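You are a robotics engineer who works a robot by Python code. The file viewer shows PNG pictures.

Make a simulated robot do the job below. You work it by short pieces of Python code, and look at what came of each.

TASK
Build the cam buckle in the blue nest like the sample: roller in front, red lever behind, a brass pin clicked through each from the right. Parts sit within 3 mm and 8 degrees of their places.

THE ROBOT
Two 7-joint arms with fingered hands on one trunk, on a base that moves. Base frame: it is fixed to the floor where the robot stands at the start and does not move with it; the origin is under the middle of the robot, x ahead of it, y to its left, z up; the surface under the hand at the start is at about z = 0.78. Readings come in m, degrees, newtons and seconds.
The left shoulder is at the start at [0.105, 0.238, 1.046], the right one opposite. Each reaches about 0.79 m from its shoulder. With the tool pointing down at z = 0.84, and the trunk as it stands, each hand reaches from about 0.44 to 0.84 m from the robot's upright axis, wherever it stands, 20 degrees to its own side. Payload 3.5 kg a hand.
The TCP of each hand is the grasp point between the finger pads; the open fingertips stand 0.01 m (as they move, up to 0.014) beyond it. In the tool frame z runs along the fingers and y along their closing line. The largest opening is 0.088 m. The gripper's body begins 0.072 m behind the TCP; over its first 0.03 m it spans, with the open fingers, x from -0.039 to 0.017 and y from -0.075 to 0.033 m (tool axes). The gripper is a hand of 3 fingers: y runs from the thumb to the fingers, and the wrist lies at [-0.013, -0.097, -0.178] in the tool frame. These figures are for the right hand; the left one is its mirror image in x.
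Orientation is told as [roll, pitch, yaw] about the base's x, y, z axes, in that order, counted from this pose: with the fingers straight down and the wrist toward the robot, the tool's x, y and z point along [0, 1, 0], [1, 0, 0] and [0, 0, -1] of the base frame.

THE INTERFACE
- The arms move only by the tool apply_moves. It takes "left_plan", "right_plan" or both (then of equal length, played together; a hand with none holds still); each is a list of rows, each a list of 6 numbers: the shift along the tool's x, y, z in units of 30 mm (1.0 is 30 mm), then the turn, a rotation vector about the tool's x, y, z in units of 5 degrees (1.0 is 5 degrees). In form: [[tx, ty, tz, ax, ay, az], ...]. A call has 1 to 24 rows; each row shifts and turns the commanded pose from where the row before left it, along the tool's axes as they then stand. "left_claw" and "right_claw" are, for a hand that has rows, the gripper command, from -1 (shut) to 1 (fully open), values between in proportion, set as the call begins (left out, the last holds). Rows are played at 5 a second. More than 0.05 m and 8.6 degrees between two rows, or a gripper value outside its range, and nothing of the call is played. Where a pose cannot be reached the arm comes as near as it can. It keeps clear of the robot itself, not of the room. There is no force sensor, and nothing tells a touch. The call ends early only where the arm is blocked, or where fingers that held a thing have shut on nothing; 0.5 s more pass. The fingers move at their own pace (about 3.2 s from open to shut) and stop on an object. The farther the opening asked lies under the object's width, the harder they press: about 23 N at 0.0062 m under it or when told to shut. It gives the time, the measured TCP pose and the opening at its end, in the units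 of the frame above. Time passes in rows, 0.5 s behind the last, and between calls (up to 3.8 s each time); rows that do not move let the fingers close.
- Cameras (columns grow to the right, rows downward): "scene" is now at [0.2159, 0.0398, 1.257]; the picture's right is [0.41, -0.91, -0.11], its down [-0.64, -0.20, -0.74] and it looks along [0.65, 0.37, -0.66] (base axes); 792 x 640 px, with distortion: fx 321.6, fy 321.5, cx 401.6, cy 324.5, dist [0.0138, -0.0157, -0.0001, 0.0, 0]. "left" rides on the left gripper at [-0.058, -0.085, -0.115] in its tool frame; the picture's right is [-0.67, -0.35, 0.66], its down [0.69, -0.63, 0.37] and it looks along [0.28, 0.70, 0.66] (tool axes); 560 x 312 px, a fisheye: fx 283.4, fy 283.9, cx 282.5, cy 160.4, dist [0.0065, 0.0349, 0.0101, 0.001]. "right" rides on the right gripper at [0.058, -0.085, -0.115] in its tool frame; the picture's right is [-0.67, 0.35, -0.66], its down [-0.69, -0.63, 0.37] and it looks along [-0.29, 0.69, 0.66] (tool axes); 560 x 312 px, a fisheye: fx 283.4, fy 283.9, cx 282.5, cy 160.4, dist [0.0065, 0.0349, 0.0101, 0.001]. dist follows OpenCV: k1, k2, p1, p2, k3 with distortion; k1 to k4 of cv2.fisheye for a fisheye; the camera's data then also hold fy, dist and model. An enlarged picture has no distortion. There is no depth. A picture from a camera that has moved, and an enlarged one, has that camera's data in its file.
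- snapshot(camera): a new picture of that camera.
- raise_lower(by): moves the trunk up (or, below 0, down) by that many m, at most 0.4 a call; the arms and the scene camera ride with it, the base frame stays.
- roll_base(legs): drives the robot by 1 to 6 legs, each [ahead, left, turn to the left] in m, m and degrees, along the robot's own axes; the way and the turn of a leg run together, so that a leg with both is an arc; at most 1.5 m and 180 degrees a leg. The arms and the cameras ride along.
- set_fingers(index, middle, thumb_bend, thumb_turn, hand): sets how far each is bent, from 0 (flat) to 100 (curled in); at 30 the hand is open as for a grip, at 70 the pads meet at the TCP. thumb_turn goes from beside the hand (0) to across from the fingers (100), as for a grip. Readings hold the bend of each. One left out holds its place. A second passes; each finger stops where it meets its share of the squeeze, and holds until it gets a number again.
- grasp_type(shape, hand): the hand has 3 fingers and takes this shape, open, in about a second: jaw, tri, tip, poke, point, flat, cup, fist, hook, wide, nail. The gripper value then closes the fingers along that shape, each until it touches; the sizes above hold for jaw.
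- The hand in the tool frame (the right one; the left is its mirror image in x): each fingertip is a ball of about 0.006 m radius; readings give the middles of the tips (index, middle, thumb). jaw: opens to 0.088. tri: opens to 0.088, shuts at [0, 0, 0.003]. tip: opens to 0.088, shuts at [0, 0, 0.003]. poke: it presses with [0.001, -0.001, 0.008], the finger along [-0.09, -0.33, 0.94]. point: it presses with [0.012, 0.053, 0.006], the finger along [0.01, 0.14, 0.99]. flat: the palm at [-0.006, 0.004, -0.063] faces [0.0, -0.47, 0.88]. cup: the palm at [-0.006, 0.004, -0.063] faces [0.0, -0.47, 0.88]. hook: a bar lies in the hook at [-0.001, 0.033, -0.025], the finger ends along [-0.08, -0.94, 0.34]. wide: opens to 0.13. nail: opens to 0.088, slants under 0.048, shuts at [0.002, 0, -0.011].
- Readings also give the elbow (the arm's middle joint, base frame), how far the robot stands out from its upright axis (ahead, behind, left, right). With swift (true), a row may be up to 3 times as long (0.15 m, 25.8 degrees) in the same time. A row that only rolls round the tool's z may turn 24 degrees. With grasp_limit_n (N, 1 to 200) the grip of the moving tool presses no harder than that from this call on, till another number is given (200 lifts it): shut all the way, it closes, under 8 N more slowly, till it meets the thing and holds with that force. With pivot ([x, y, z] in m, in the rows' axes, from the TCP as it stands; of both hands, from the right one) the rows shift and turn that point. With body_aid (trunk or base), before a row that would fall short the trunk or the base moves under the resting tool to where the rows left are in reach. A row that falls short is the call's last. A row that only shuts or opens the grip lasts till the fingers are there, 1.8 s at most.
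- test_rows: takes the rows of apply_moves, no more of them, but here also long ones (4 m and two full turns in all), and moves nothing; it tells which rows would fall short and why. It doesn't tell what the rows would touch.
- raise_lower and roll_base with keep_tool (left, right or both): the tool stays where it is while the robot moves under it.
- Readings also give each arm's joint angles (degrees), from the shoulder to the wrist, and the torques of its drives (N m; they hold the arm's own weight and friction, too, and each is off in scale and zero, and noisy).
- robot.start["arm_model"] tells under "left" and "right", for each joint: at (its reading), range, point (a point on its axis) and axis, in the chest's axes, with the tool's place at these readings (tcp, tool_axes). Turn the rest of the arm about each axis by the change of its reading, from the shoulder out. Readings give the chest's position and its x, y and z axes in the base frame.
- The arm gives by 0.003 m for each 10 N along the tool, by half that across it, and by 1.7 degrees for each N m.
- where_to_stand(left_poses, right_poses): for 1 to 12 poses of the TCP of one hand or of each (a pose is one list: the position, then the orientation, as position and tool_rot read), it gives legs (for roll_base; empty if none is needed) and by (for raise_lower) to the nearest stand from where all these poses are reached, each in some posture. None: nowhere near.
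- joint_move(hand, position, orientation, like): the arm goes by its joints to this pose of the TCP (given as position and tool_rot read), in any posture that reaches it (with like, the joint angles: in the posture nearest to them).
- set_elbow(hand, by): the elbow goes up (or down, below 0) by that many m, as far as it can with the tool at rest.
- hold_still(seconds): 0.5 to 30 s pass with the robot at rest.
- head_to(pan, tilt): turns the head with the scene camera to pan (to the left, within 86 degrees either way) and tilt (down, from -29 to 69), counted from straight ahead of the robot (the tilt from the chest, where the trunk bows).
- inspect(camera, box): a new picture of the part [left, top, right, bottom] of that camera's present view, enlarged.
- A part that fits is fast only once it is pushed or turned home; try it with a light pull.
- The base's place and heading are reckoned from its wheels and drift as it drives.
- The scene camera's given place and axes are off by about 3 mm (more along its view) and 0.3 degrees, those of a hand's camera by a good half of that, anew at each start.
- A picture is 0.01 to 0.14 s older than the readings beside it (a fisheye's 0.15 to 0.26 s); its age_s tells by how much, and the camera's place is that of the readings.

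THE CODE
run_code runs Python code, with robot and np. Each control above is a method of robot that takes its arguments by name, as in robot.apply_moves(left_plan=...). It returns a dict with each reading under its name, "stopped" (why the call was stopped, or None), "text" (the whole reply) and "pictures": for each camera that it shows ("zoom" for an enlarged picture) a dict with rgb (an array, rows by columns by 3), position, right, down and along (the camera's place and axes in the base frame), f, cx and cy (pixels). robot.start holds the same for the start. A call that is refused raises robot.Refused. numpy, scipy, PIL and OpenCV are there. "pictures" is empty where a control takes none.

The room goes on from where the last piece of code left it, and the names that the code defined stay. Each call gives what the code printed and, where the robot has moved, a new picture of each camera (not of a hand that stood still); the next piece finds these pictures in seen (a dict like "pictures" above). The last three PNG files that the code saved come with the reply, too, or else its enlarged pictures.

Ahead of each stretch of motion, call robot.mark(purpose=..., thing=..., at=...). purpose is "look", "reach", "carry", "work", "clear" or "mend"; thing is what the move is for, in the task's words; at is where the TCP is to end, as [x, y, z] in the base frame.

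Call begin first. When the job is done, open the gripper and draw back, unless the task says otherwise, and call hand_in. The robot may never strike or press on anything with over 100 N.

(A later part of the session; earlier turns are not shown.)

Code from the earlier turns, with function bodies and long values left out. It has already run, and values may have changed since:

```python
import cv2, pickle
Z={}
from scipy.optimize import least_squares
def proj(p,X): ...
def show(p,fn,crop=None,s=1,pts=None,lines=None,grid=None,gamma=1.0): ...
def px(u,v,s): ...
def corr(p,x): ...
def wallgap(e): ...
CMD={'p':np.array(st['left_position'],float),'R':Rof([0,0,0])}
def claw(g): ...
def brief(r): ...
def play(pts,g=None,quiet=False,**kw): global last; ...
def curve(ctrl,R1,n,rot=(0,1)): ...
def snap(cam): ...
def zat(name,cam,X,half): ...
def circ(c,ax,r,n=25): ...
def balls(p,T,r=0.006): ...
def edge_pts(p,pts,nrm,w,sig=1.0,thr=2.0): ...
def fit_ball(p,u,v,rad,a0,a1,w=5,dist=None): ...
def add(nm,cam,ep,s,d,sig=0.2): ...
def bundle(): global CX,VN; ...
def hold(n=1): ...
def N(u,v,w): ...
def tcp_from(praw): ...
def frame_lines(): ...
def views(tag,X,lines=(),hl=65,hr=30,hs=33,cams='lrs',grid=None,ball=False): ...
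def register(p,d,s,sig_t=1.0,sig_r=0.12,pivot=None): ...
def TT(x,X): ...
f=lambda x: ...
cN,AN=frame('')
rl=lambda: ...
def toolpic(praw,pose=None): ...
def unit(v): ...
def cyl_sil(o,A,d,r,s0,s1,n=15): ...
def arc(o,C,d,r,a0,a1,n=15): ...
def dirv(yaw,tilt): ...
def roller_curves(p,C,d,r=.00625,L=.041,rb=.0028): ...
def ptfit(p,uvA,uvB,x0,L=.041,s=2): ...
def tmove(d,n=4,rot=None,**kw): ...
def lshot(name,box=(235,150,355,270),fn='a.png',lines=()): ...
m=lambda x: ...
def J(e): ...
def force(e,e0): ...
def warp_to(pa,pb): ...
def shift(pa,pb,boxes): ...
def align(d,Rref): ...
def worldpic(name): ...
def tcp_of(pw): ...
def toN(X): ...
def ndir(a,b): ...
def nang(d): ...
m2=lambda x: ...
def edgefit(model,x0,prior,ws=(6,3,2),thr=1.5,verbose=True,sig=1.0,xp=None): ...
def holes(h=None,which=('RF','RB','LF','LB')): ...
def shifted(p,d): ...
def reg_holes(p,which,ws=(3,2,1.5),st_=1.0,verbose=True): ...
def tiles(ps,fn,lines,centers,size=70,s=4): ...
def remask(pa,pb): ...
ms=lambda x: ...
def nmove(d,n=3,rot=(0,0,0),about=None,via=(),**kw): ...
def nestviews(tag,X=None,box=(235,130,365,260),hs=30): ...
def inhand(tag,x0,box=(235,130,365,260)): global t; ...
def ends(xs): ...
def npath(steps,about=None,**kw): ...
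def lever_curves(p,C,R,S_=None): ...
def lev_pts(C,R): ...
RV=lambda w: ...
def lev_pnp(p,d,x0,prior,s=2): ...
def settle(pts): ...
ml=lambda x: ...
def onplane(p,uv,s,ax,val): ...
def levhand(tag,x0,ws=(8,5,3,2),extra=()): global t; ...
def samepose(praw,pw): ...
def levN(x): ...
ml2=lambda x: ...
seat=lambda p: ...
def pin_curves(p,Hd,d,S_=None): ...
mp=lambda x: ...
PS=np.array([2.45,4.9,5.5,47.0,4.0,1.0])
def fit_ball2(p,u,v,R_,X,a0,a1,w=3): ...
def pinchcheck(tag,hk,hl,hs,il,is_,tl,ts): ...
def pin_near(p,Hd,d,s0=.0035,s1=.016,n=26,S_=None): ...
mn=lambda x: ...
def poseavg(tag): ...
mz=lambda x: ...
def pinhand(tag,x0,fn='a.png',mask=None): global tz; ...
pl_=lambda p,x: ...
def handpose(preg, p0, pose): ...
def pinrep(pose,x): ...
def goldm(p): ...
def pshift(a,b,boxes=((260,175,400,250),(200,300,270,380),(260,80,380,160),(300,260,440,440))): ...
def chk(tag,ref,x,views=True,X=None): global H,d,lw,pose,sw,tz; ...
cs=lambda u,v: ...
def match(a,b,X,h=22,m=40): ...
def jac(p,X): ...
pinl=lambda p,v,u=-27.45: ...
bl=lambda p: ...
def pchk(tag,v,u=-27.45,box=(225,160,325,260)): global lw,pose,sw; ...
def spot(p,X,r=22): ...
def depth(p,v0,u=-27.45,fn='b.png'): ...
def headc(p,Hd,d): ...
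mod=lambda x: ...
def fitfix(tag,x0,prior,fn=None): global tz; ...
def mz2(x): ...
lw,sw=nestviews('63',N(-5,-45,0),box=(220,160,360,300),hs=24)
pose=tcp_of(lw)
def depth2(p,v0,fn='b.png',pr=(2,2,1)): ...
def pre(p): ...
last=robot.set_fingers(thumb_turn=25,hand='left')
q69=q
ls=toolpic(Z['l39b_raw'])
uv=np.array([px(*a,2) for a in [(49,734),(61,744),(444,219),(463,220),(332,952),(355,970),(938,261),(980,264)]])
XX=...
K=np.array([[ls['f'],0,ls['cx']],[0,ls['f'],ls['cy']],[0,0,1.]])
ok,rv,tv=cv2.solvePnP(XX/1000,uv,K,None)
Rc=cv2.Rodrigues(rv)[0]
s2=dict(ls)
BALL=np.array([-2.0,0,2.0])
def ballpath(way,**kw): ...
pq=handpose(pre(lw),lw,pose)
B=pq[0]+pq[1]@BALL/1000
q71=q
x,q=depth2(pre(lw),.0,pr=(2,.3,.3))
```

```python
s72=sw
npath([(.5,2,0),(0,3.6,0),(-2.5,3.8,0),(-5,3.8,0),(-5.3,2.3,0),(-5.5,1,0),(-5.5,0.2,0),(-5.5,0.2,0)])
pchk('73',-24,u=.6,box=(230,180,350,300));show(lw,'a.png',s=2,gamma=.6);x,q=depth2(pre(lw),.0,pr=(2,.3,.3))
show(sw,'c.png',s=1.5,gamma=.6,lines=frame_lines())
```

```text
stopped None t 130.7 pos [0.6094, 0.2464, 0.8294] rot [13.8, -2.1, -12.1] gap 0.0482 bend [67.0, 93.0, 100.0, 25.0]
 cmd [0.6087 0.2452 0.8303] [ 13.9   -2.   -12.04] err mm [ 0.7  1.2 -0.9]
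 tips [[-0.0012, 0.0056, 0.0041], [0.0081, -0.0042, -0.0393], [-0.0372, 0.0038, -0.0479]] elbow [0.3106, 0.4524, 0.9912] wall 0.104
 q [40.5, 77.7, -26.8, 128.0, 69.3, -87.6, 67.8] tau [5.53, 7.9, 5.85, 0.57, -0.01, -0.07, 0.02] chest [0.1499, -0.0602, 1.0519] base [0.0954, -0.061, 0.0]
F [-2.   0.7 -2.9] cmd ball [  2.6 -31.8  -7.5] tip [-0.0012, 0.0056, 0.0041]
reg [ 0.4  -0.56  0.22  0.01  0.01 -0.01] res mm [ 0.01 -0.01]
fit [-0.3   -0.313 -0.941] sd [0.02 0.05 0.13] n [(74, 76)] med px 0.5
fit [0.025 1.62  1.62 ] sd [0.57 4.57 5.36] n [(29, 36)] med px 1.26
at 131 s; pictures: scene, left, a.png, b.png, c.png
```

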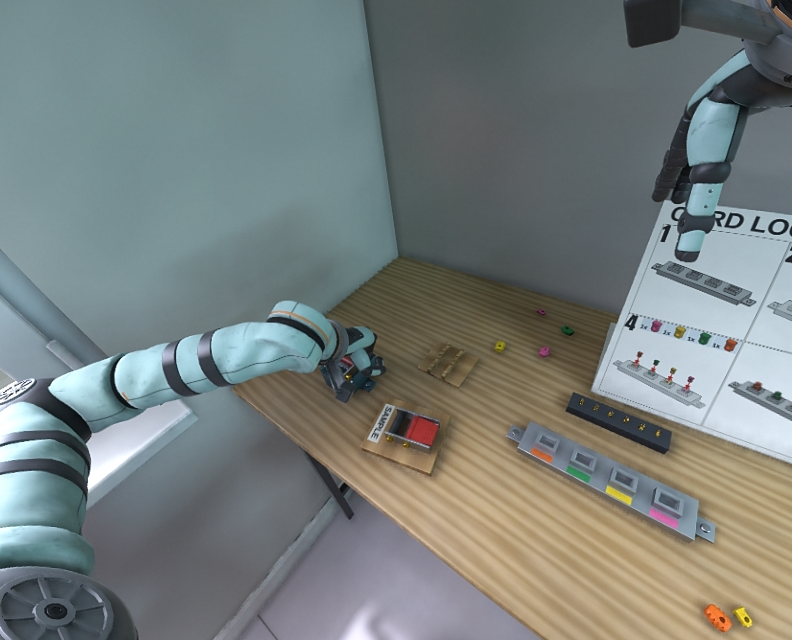

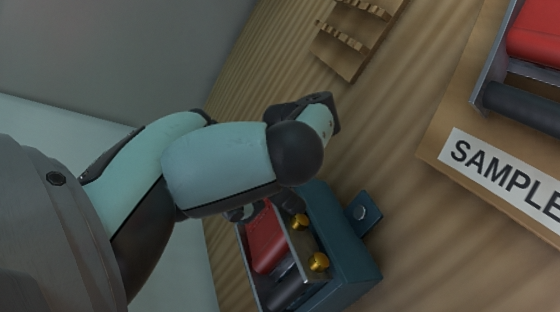

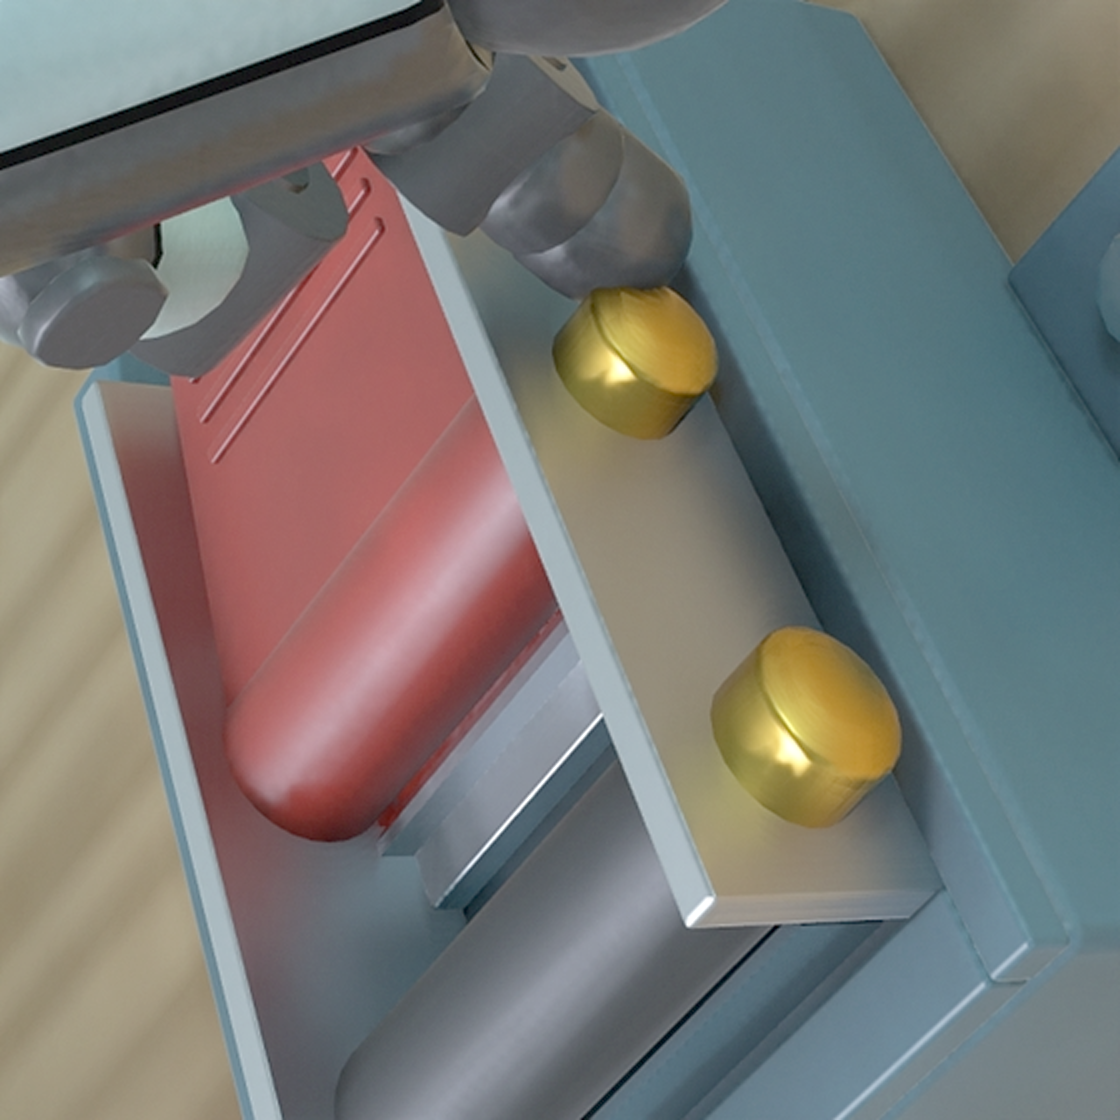

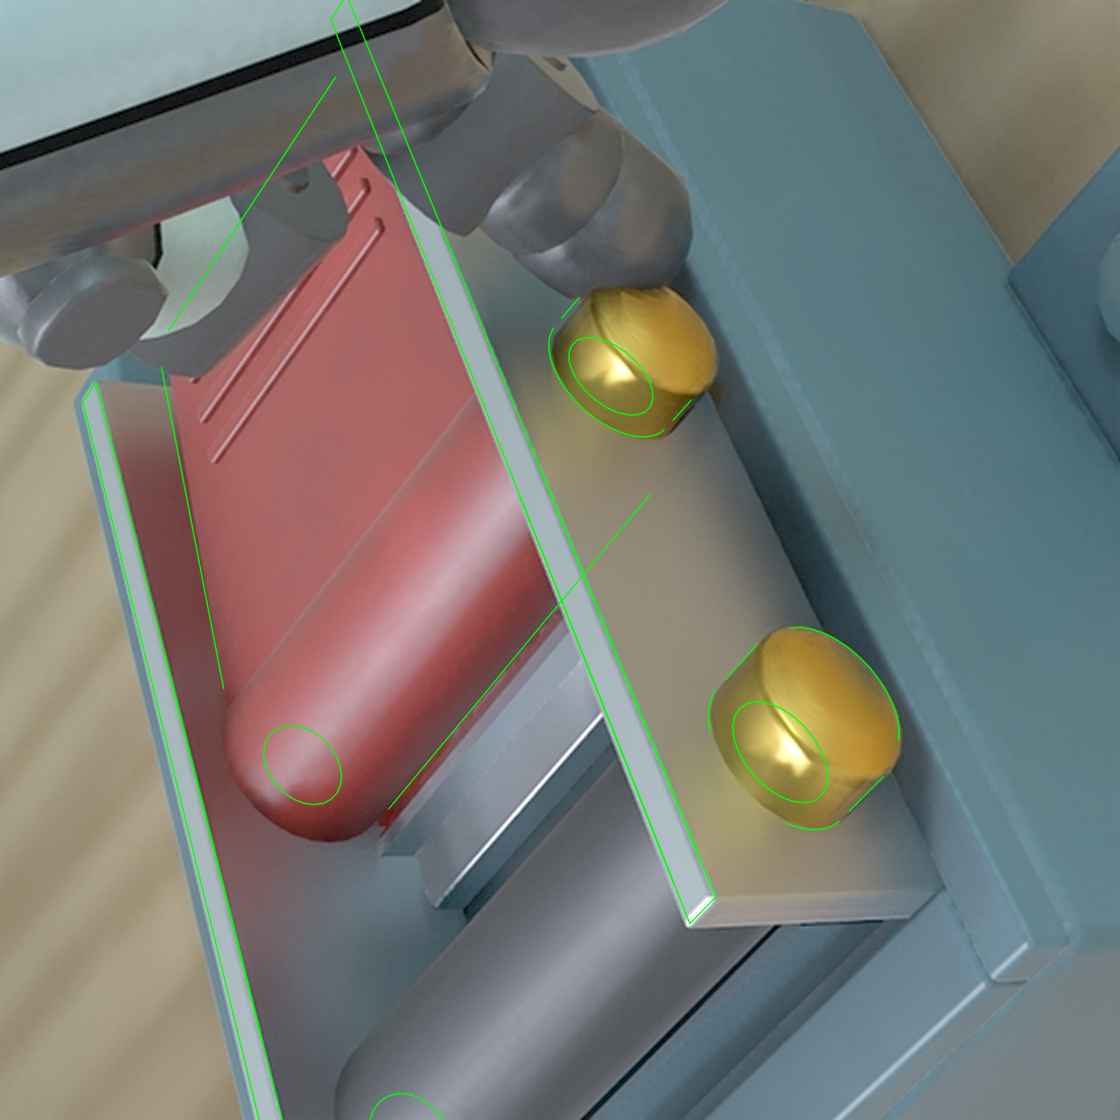

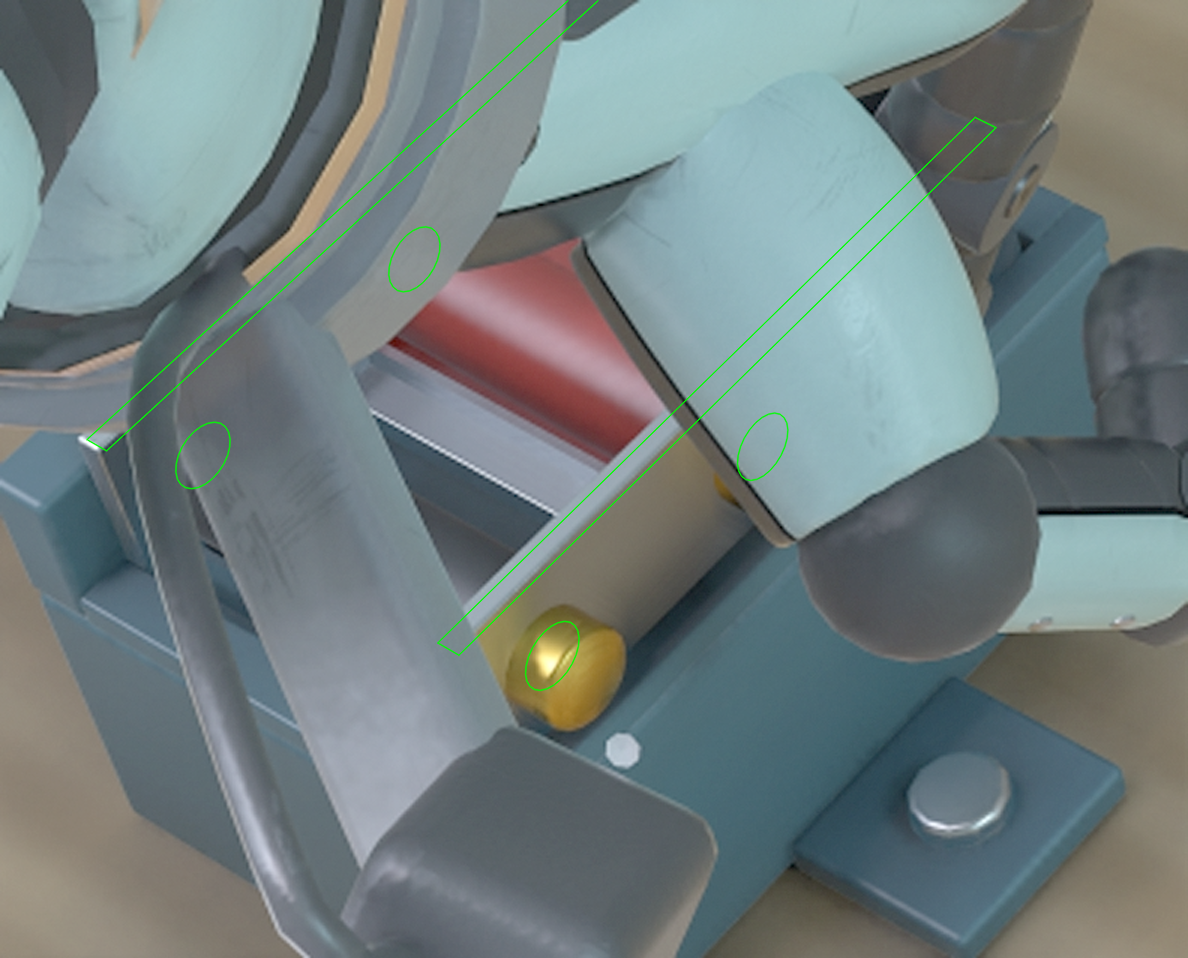

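```python
npath([(0,-1.4,0),(0,-2.8,0),(0,-2.8,0)])
pchk('74',-24,u=.6,box=(230,180,350,300));x,q=depth2(pre(lw),.0,pr=(2,.3,.3))
show(sw,'c.png',s=1.5,gamma=.6,lines=frame_lines())
```

```text
stopped None t 131.5 pos [0.6085, 0.2423, 0.8289] rot [13.8, -2.0, -12.0] gap 0.0477 bend [70.0, 93.0, 100.0, 25.0]
 cmd [0.6081 0.2425 0.8303] [ 13.9   -2.   -12.04] err mm [ 0.4 -0.2 -1.4]
 tips [[-0.0008, 0.0035, 0.0033], [0.0081, -0.0042, -0.0393], [-0.0372, 0.0038, -0.0479]] elbow [0.3136, 0.4488, 0.9868] wall 0.107
 q [41.0, 77.1, -27.3, 128.3, 69.3, -88.5, 68.5] tau [6.7, 7.64, 7.04, 0.71, -0.29, 0.03, 0.03] chest [0.1496, -0.0599, 1.0519] base [0.0954, -0.061, 0.0]
F [-1.1  0.4 -0.4] cmd ball [  2.6 -34.6  -7.5] tip [-0.0008, 0.0035, 0.0033]
reg [ 0.92  0.21 -0.16 -0.01  0.02 -0.01] res mm [0.02 0.  ]
fit [-0.255 -0.321 -0.8  ] sd [0.02 0.06 0.13] n [(75, 76)] med px 0.54
fit [-0.012  1.62   1.62 ] sd [0.9  7.15 8.26] n [(23, 36)] med px 1.02
at 131 s; pictures: scene, left, b.png, c.png
```

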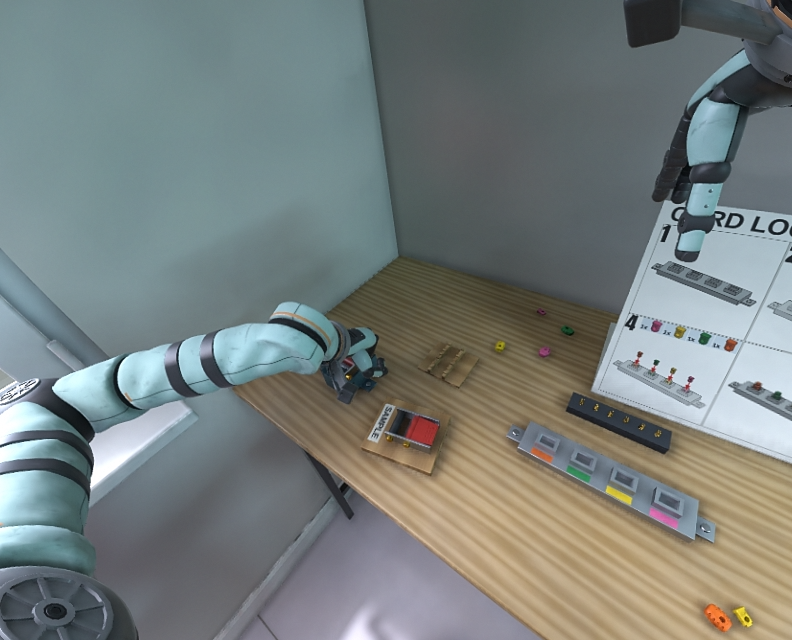

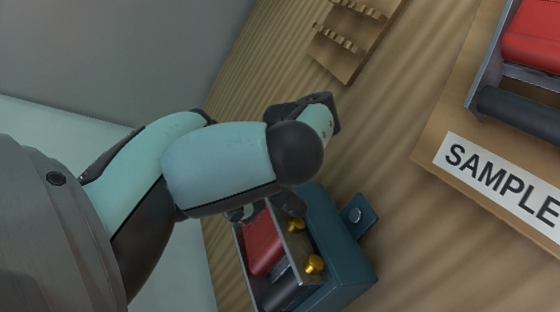

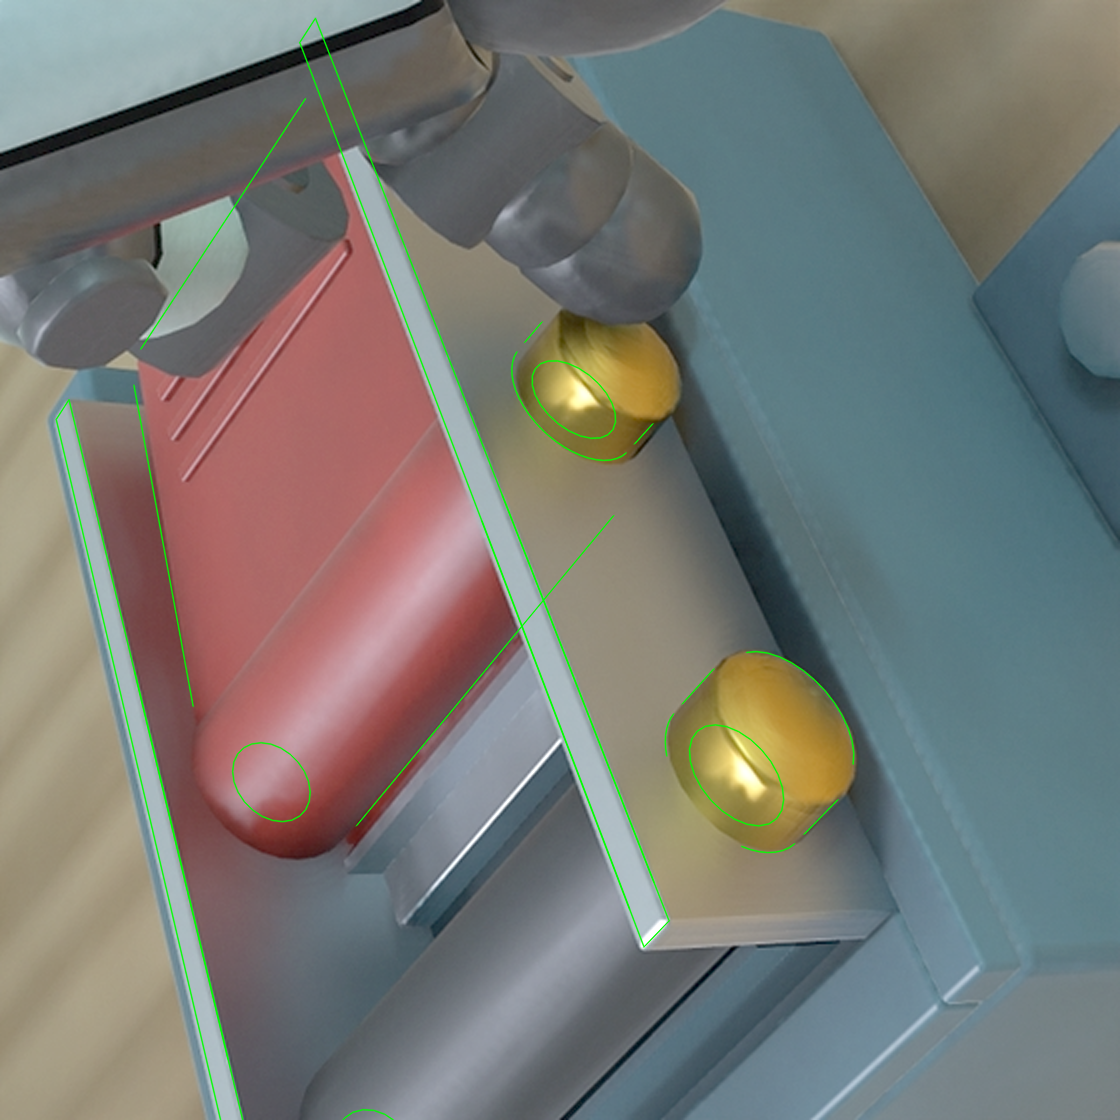

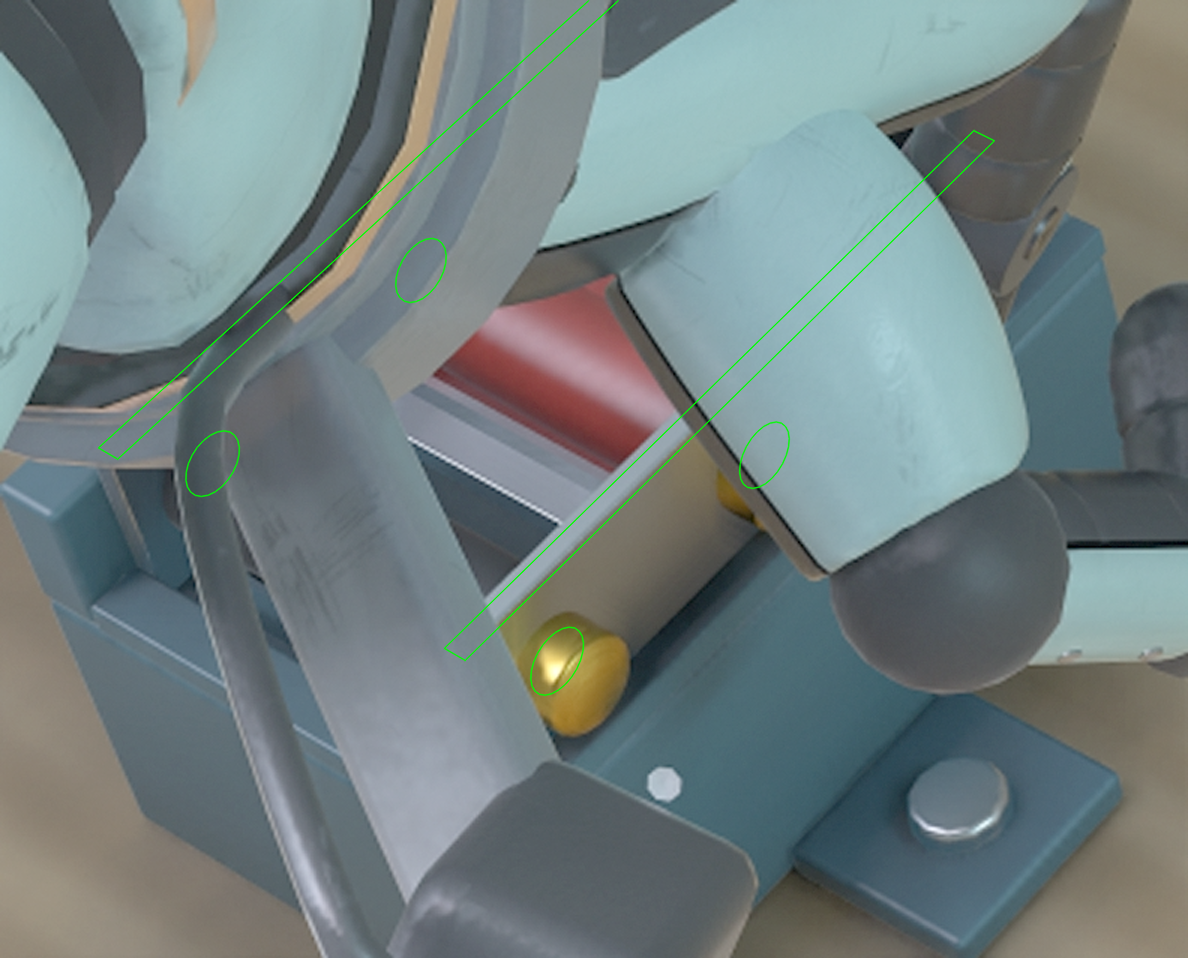

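```python
BALL=np.array([0,0,2.5])
robot.mark(purpose='reach',thing='brass pin',at=[float(a) for a in N(.6,-29.3,-7.5)-CMD['R']@BALL/1000])
ballpath([(2.3,-37,-7.3),(1.3,-42,-7),(.6,-45,-7)],quiet=True)
pchk('75',-24,u=.6,box=(225,190,335,300));l75=lw
last=robot.grasp_type(shape='tip',hand='left');brief(last)
play(curve([N(.6,-38,-7.2)-CMD['R']@BALL/1000],CMD['R'],13),g=.0155);e0=last
pchk('76',-24,u=.6,box=(230,175,350,295))
show(lw,'b.png',s=2,gamma=.6,lines=frame_lines()+bl(lw))
show(sw,'c.png',s=1.5,gamma=.6,lines=frame_lines()+bl(sw))
x,q=depth2(pre(l75),.0,pr=(2,.3,.3),fn='a.png')
```

```text
F [-0.1 -0.2 -0.4] cmd ball [  0.6 -45.   -7. ] tip [-0.0027, 0.001, 0.0026]
stopped None t 133.2 pos [0.6033, 0.2304, 0.8288] rot [13.8, -2.0, -12.0] gap 0.0783 bend [33.0, 93.0, 35.0, 95.0]
 cmd [0.6035 0.2307 0.8308] [ 13.9   -2.   -12.04] err mm [-0.2 -0.3 -2. ]
 tips [[0.0002, 0.0449, 0.0028], [0.0074, -0.0036, -0.0394], [-0.0045, -0.0471, 0.0022]] elbow [0.317, 0.45, 0.9818] wall 0.105
 q [42.4, 75.8, -28.6, 129.8, 69.5, -91.6, 71.3] tau [6.77, 7.82, 7.27, 0.79, -0.39, 0.13, 0.04] chest [0.1495, -0.0598, 1.0519] base [0.0954, -0.0611, 0.0]
stopped None t 137.5 pos [0.6034, 0.2393, 0.8294] rot [13.8, -2.0, -12.0] gap 0.014 bend [63.0, 93.0, 64.0, 100.0]
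 cmd [0.605  0.2375 0.8306] [ 13.9   -2.   -12.04] err mm [-1.6  1.8 -1.2]
 tips [[0.0, 0.013, 0.0032], [0.0072, -0.0028, -0.04], [0.0007, -0.0136, 0.0026]] elbow [0.3142, 0.4517, 0.9848] wall 0.104
 q [41.3, 76.9, -27.7, 129.3, 69.4, -89.7, 69.9] tau [6.16, 8.08, 7.42, 0.55, -0.38, 0.19, 0.01] chest [0.1494, -0.0598, 1.0519] base [0.0954, -0.061, 0.0]
F [0. 0. 0.] cmd ball [  0.6 -38.   -7.2] tip [0.0, 0.013, 0.0032]
reg [-0.1  -0.01  0.01  0.   -0.    0.  ] res mm [-0. -0.]
fit [-0.255  0.238  0.269] sd [0.02 0.07 0.14] n [(74, 76)] med px 0.5
fit [0.002 1.62  1.62 ] sd [1.05 7.71 9.99] n [(29, 36)] med px 1.81
at 138 s; pictures: scene, left, b.png, c.png, a.png
```

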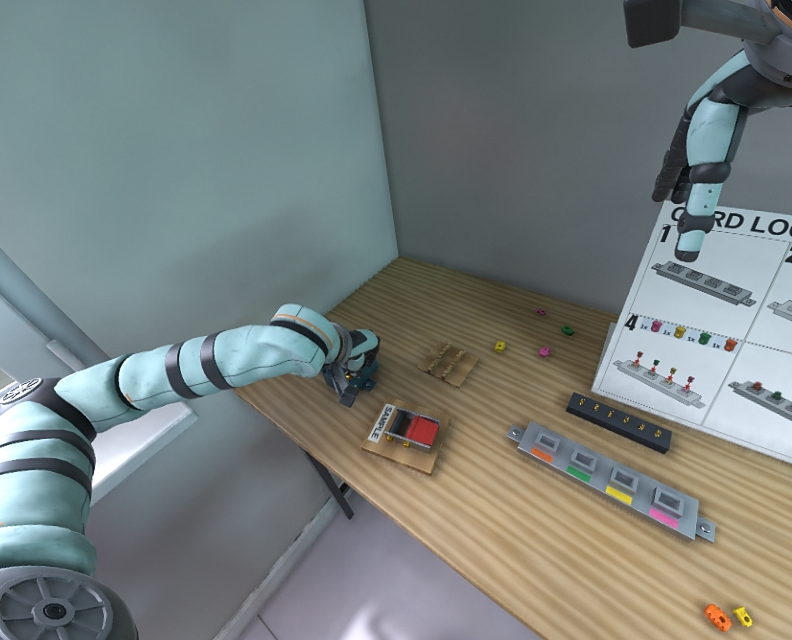

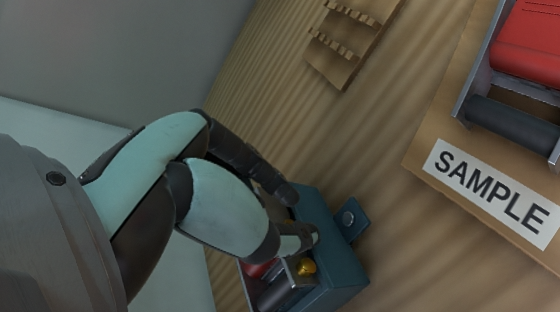

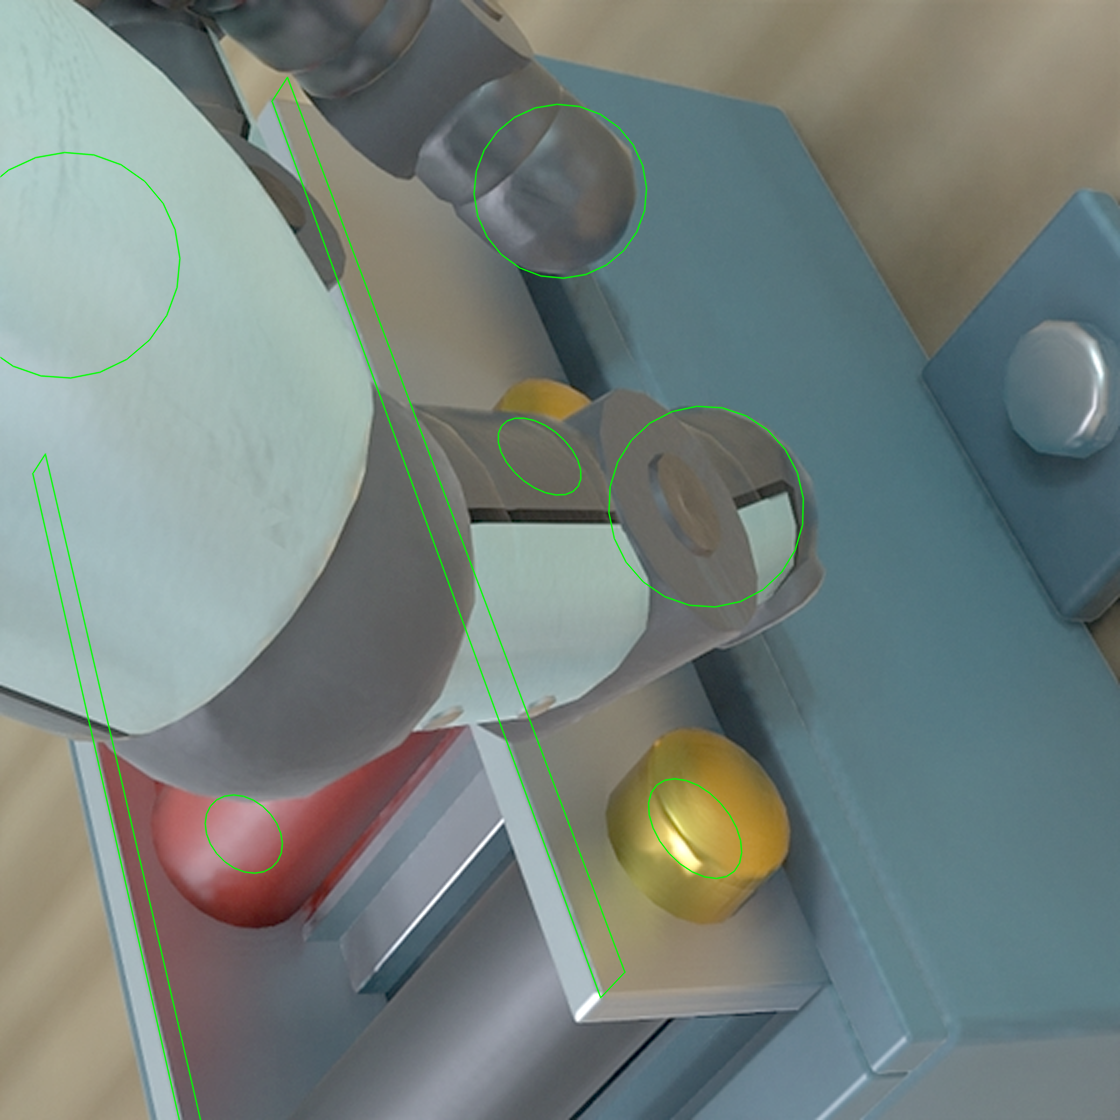

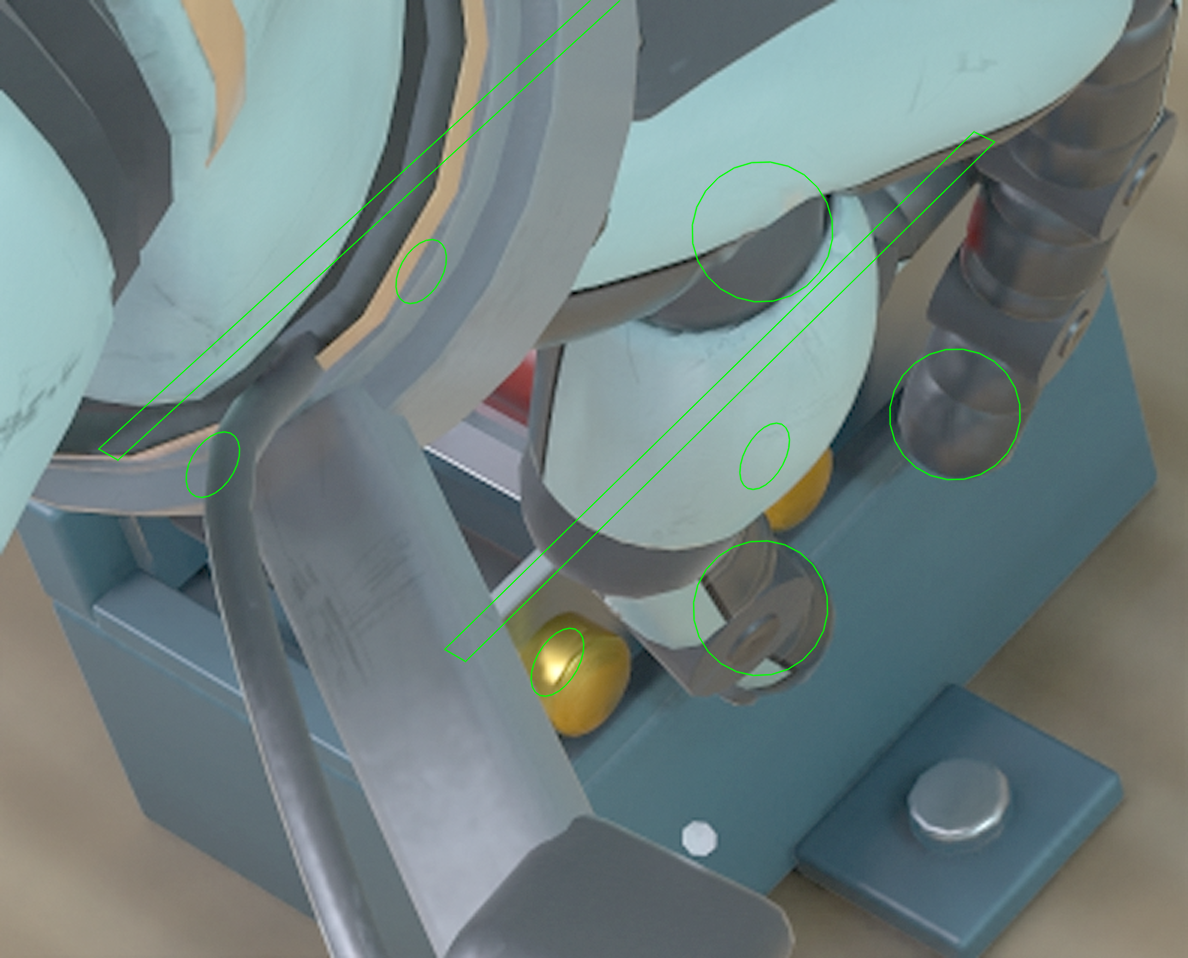

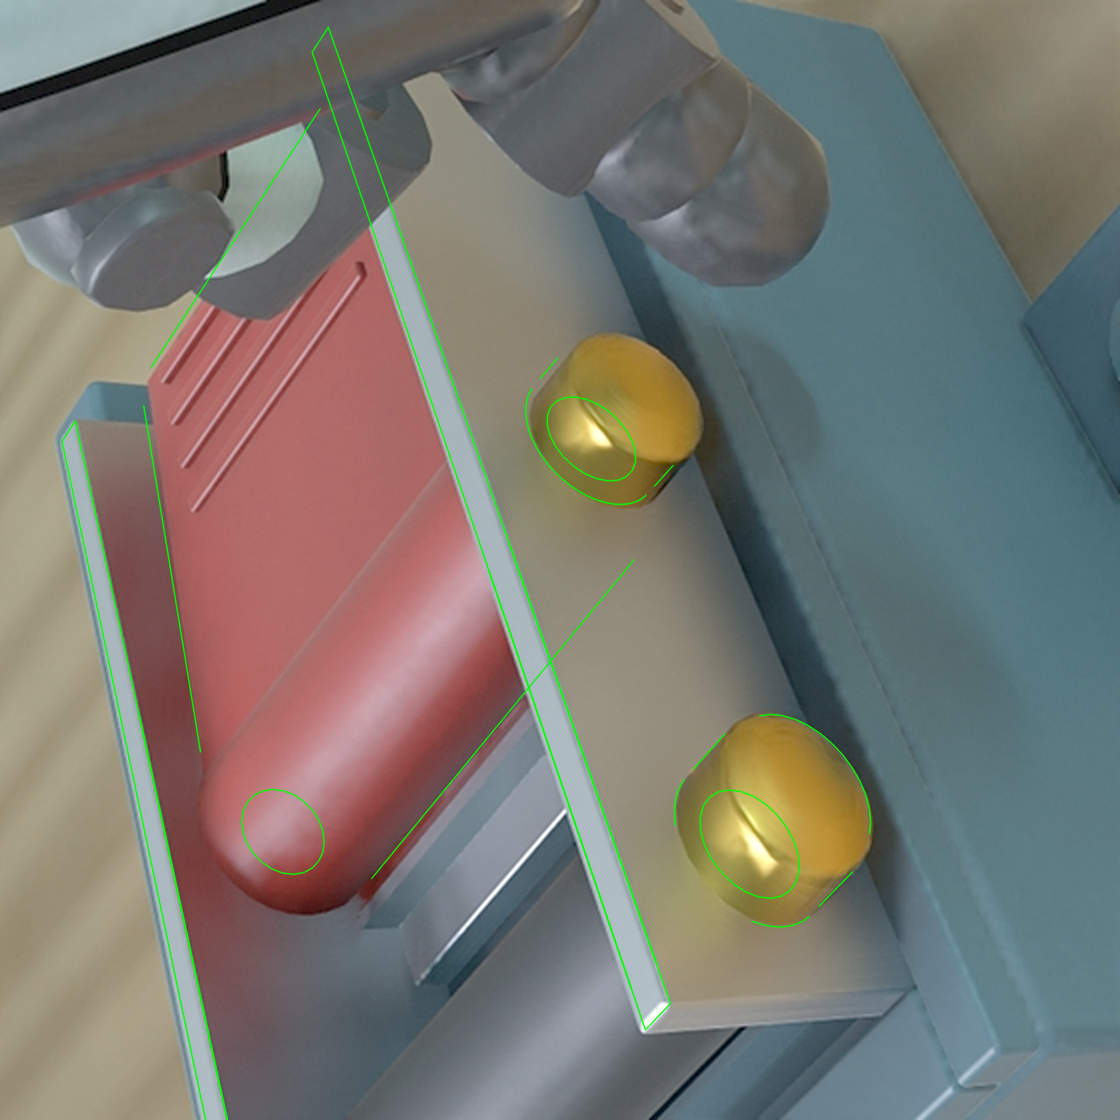

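```python
def freg(p):
    p=pre(p)
    def m0(x):
        q=corr(p,np.r_[x,0,0,0]);L=lambda v,a,b:np.array([N(u,v,0) for u in np.linspace(a,b,10)])
        return [(q,headc(q,N(-27.45,-23.8,-9.5),ndir(0,0))+[L(-21.2,-35,-24),L(-23.8,-35,-24),L(21.2,-20,5)])]
    xr=edgefit(m0,np.zeros(3),np.array([1.5,1.5,1]),ws=(12,8,5,3),thr=.8,sig=1.2);return m0(xr)[0][0]
q=freg(lw);pq=handpose(q,lw,pose)
for ps in(pq,pose): print([toN(ps[0]+ps[1]@np.array(last['left_fingertips'][i])).round(1) for i in(0,2)])
q75=freg(l75)
for qq in(q71,q75):
    m=lambda x:[(qq,headc(qq,N(.6+x[0],-23.8-x[1],-9.5+x[2]),ndir(0,0)))]
    edgefit(m,np.zeros(3),np.array([.3,.3,.3]),ws=(8,5,3),thr=.8,sig=1.2)
```

```text
reg [ 1.36 -1.    0.41  0.03  0.03 -0.02] res mm [ 0.03 -0.02]
fit [-0.266 -0.677 -1.621] sd [0.02 0.06 0.14] n [(74, 76)] med px 0.49
[array([ 12.8, -39.4,  -8. ]), array([-13.8, -39. ,  -8.2])]
[array([ 13. , -36.9,  -8.1]), array([-13.7, -36.6,  -8.3])]
reg [-0.1  -0.01  0.01  0.   -0.    0.  ] res mm [-0. -0.]
fit [-0.258  0.267  0.324] sd [0.01 0.07 0.15] n [(74, 76)] med px 0.5
fit [ 0.024 -0.227 -0.189] sd [0.15 0.17 0.19] n [(45, 46)] med px 0.44
fit [-0.311 -0.247 -0.451] sd [0.21 0.24 0.23] n [(45, 46)] med px 0.27
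at 138 s; pictures: none, as the robot has not moved
```

```python
npath([(.5,3,0),(.7,6.3,0),(.7,8.8,0)],quiet=True)
f=AN.T@force(last,e0)[:3];print('F',f.round(1))
play(hold(1),g=0,grasp_limit_n=9)
pchk('77',-24,u=.6,box=(230,175,350,295))
show(lw,'b.png',s=2,gamma=.6,lines=frame_lines()+bl(lw))
show(sw,'c.png',s=1.5,gamma=.6,lines=frame_lines()+bl(sw))
```

```text
F [ 1.   0.9 -1.2]
stopped None t 139.9 pos [0.6069, 0.2448, 0.8298] rot [13.7, -2.0, -12.1] gap 0.0072 bend [71.0, 97.0, 67.0, 100.0]
 cmd [0.6076 0.246  0.8306] [ 13.9   -2.   -12.04] err mm [-0.7 -1.2 -0.8]
 tips [[-0.0026, 0.0054, 0.0012], [0.0064, -0.0026, -0.0449], [-0.0022, -0.0048, 0.0006]] elbow [0.3072, 0.4537, 0.9877] wall 0.104
 q [40.4, 77.9, -26.9, 128.3, 69.4, -87.6, 68.0] tau [6.42, 8.9, 7.43, -0.62, -0.82, -0.38, -0.03] chest [0.1483, -0.0604, 1.0522] base [0.0954, -0.0611, 0.0]
F [ 0.6  3.1 -0.3] cmd ball [  1.3 -29.2  -7.2] tip [-0.0026, 0.0054, 0.0012]
at 140 s; pictures: scene, left, b.png, c.png
```

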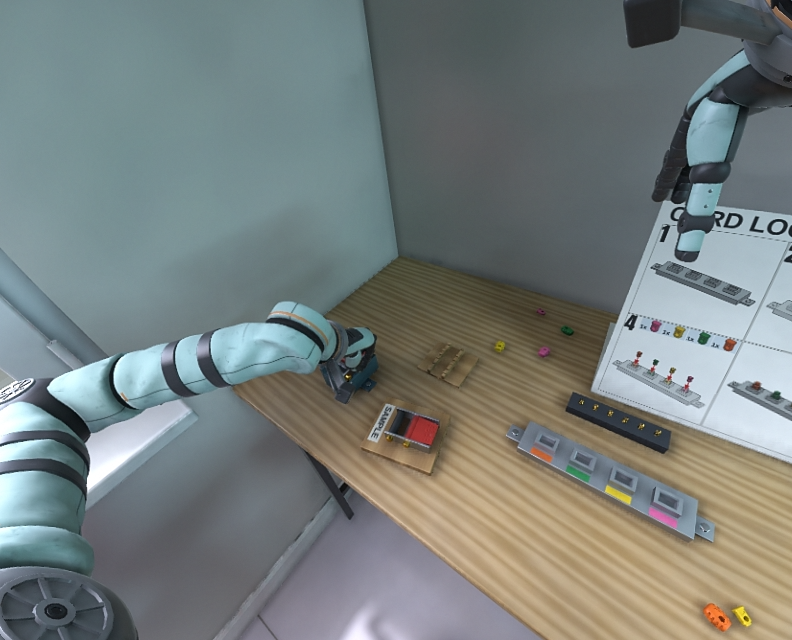

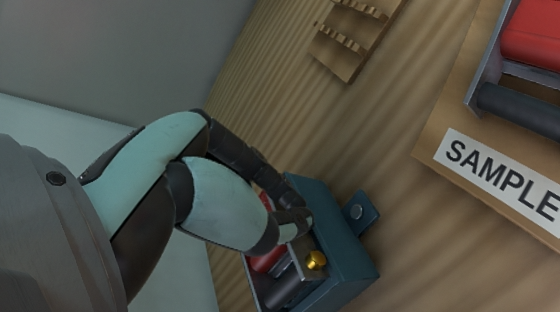

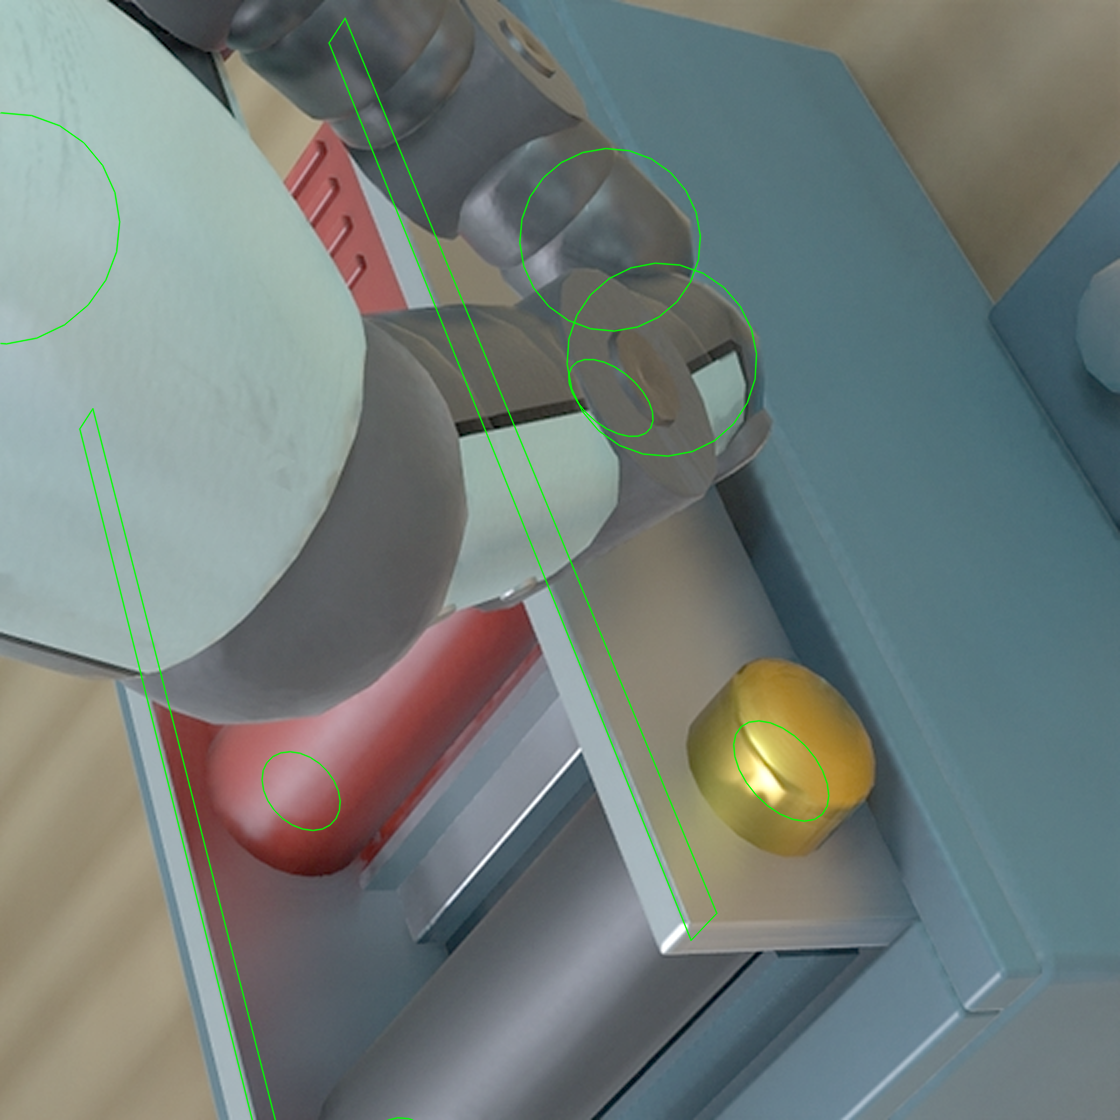

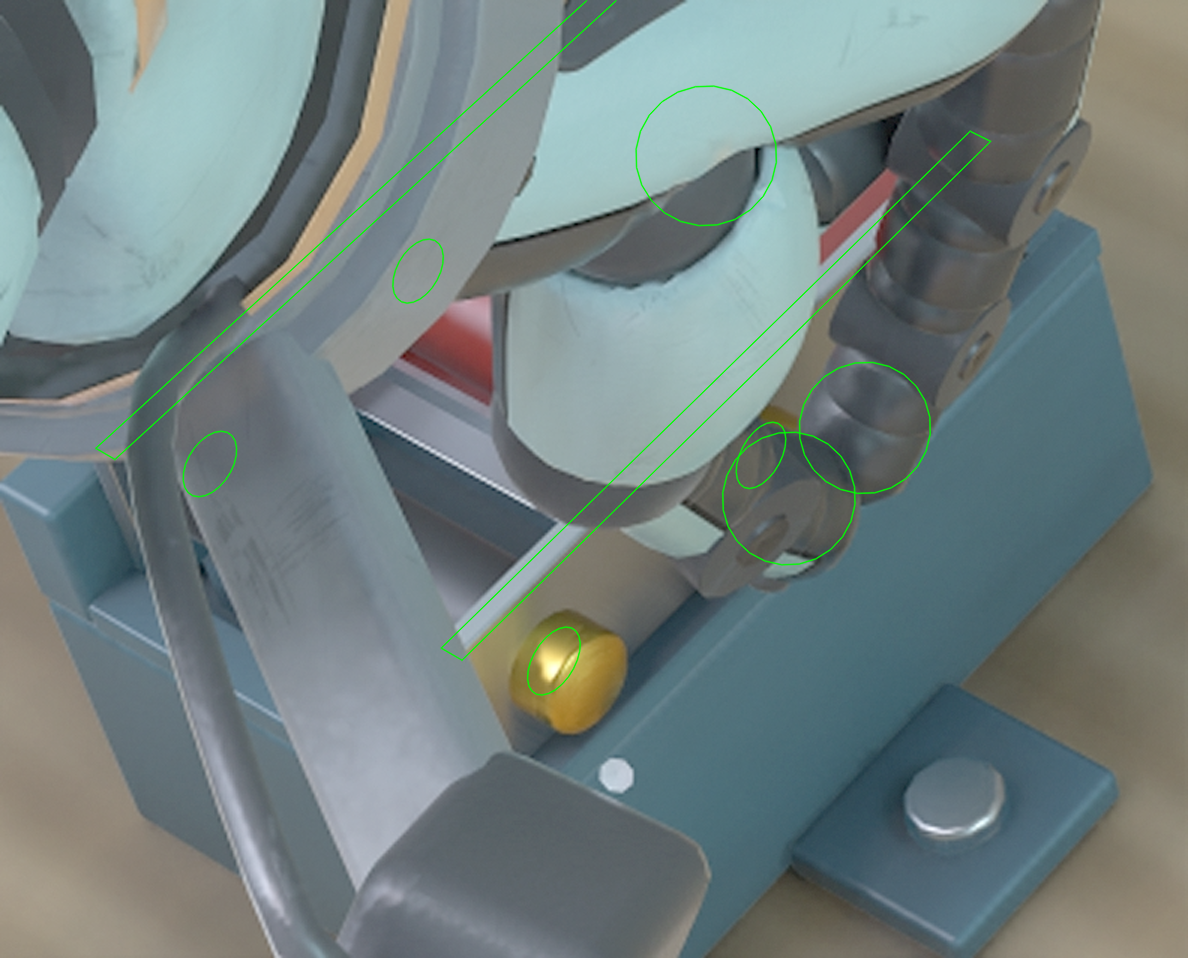

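```python
times={'69':124.9,'70':125.8,'71':127.4,'72':129.1,'73':130.7,'74':131.5,'75':None}
def wpic(tag):
    p=Z['l'+tag+'_raw'];return toolpic(p,tcp_from(p))
def frame_only(p):
    A=N(-36.1,-22.5,-.1);uv=spot(p,A,34)
    f=lambda x:np.r_[(proj(corr(p,np.r_[x,0,0,0]),A)[0]-uv),x*.1];p=corr(p,np.r_[least_squares(f,np.zeros(3)).x,0,0,0])
    seg=lambda a,b,n=10:np.array([N(*(np.array(a)+(np.array(b)-np.array(a))*t)) for t in np.linspace(0,1,n)])
    C=[seg((-34,-21.2,0),(5,-21.2,0),20),seg((-34,-23.8,0),(5,-23.8,0),20),seg((-15,21.2,0),(34,21.2,0),20),seg((-36.2,-21.2,-1),(-36.2,-21.2,-14)),seg((36.2,21.2,-1),(36.2,21.2,-6),8)]
    m0=lambda x:[(corr(p,x),C)]
    xr=edgefit(m0,np.zeros(6),np.array([1.5,1.5,1.5,.15,.15,.15]),ws=(10,7,4,3),thr=.8,sig=1.0,verbose=False);return m0(xr)[0][0],C
QQ={}
for tag in ['65','66','68']+list(times):
    qq,C=frame_only(wpic(tag));QQ[tag]=qq;o=[]
    for u in(-27.45,.6):
        m=lambda x:[(qq,(lambda Hd,o_:cyl_sil(o_,Hd,ndir(0,0),PS[1]/1000,-.003,-.0008,6)+[arc(o_,Hd,ndir(0,0),PS[1]/1000,-85,85,24)])(N(u+x[0],-23.8,-9.5+x[1]),qq['position']))]
        o.append(edgefit(m,np.zeros(2),np.array([.6,.6]),ws=(8,5,3),thr=.8,sig=1.0,verbose=False).round(2))
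    m=lambda x:[(qq,[arc(qq['position'],N(.6+x[0],20.6,-9.5+x[1]),ndir(0,0),.0075,-70,70,24)])]
    o.append(edgefit(m,np.zeros(2),np.array([.8,.8]),ws=(8,5,3),thr=.6,sig=1.0,verbose=False).round(2))
    print(tag,'front du,dw',o[0],'rear',o[1] if int(tag)>68 else '-','lever left end',o[2])
show(QQ['71'],'a.png',s=2,gamma=.6,lines=C+headc(QQ['71'],N(.6,-23.8,-9.5),ndir(0,0))+headc(QQ['71'],N(-27.45,-23.8,-9.5),ndir(0,0))+seat(QQ['71']))
show(QQ['75'],'b.png',s=2,gamma=.6,lines=C+headc(QQ['75'],N(.6,-23.8,-9.5),ndir(0,0))+headc(QQ['75'],N(-27.45,-23.8,-9.5),ndir(0,0))+seat(QQ['75']))
```

```text
65 front du,dw [ 0.32 -0.41] rear - lever left end [ 0.65 -0.9 ]
66 front du,dw [ 0.37 -0.45] rear - lever left end [ 0.64 -0.78]
68 front du,dw [ 0.31 -0.38] rear - lever left end [ 0.99 -1.28]
69 front du,dw [ 0.47 -0.59] rear [ 0.19 -0.38] lever left end [ 0.57 -1.04]
70 front du,dw [ 0.49 -0.62] rear [ 0.33 -0.36] lever left end [ 0.64 -0.24]
71 front du,dw [ 0.37 -0.6 ] rear [ 0.12 -0.35] lever left end [ 0.5  -0.45]
72 front du,dw [ 0.42 -0.58] rear [ 0.17 -0.37] lever left end [ 0.67 -0.28]
73 front du,dw [ 0.44 -0.59] rear [-0.09 -0.55] lever left end [ 0.67 -0.25]
74 front du,dw [ 0.39 -0.58] rear [-0.18 -0.63] lever left end [ 0.45 -1.19]
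75 front du,dw [ 0.27 -0.13] rear [-0.51 -0.23] lever left end [ 0.47 -1.13]
at 140 s; pictures: a.png, b.png
```

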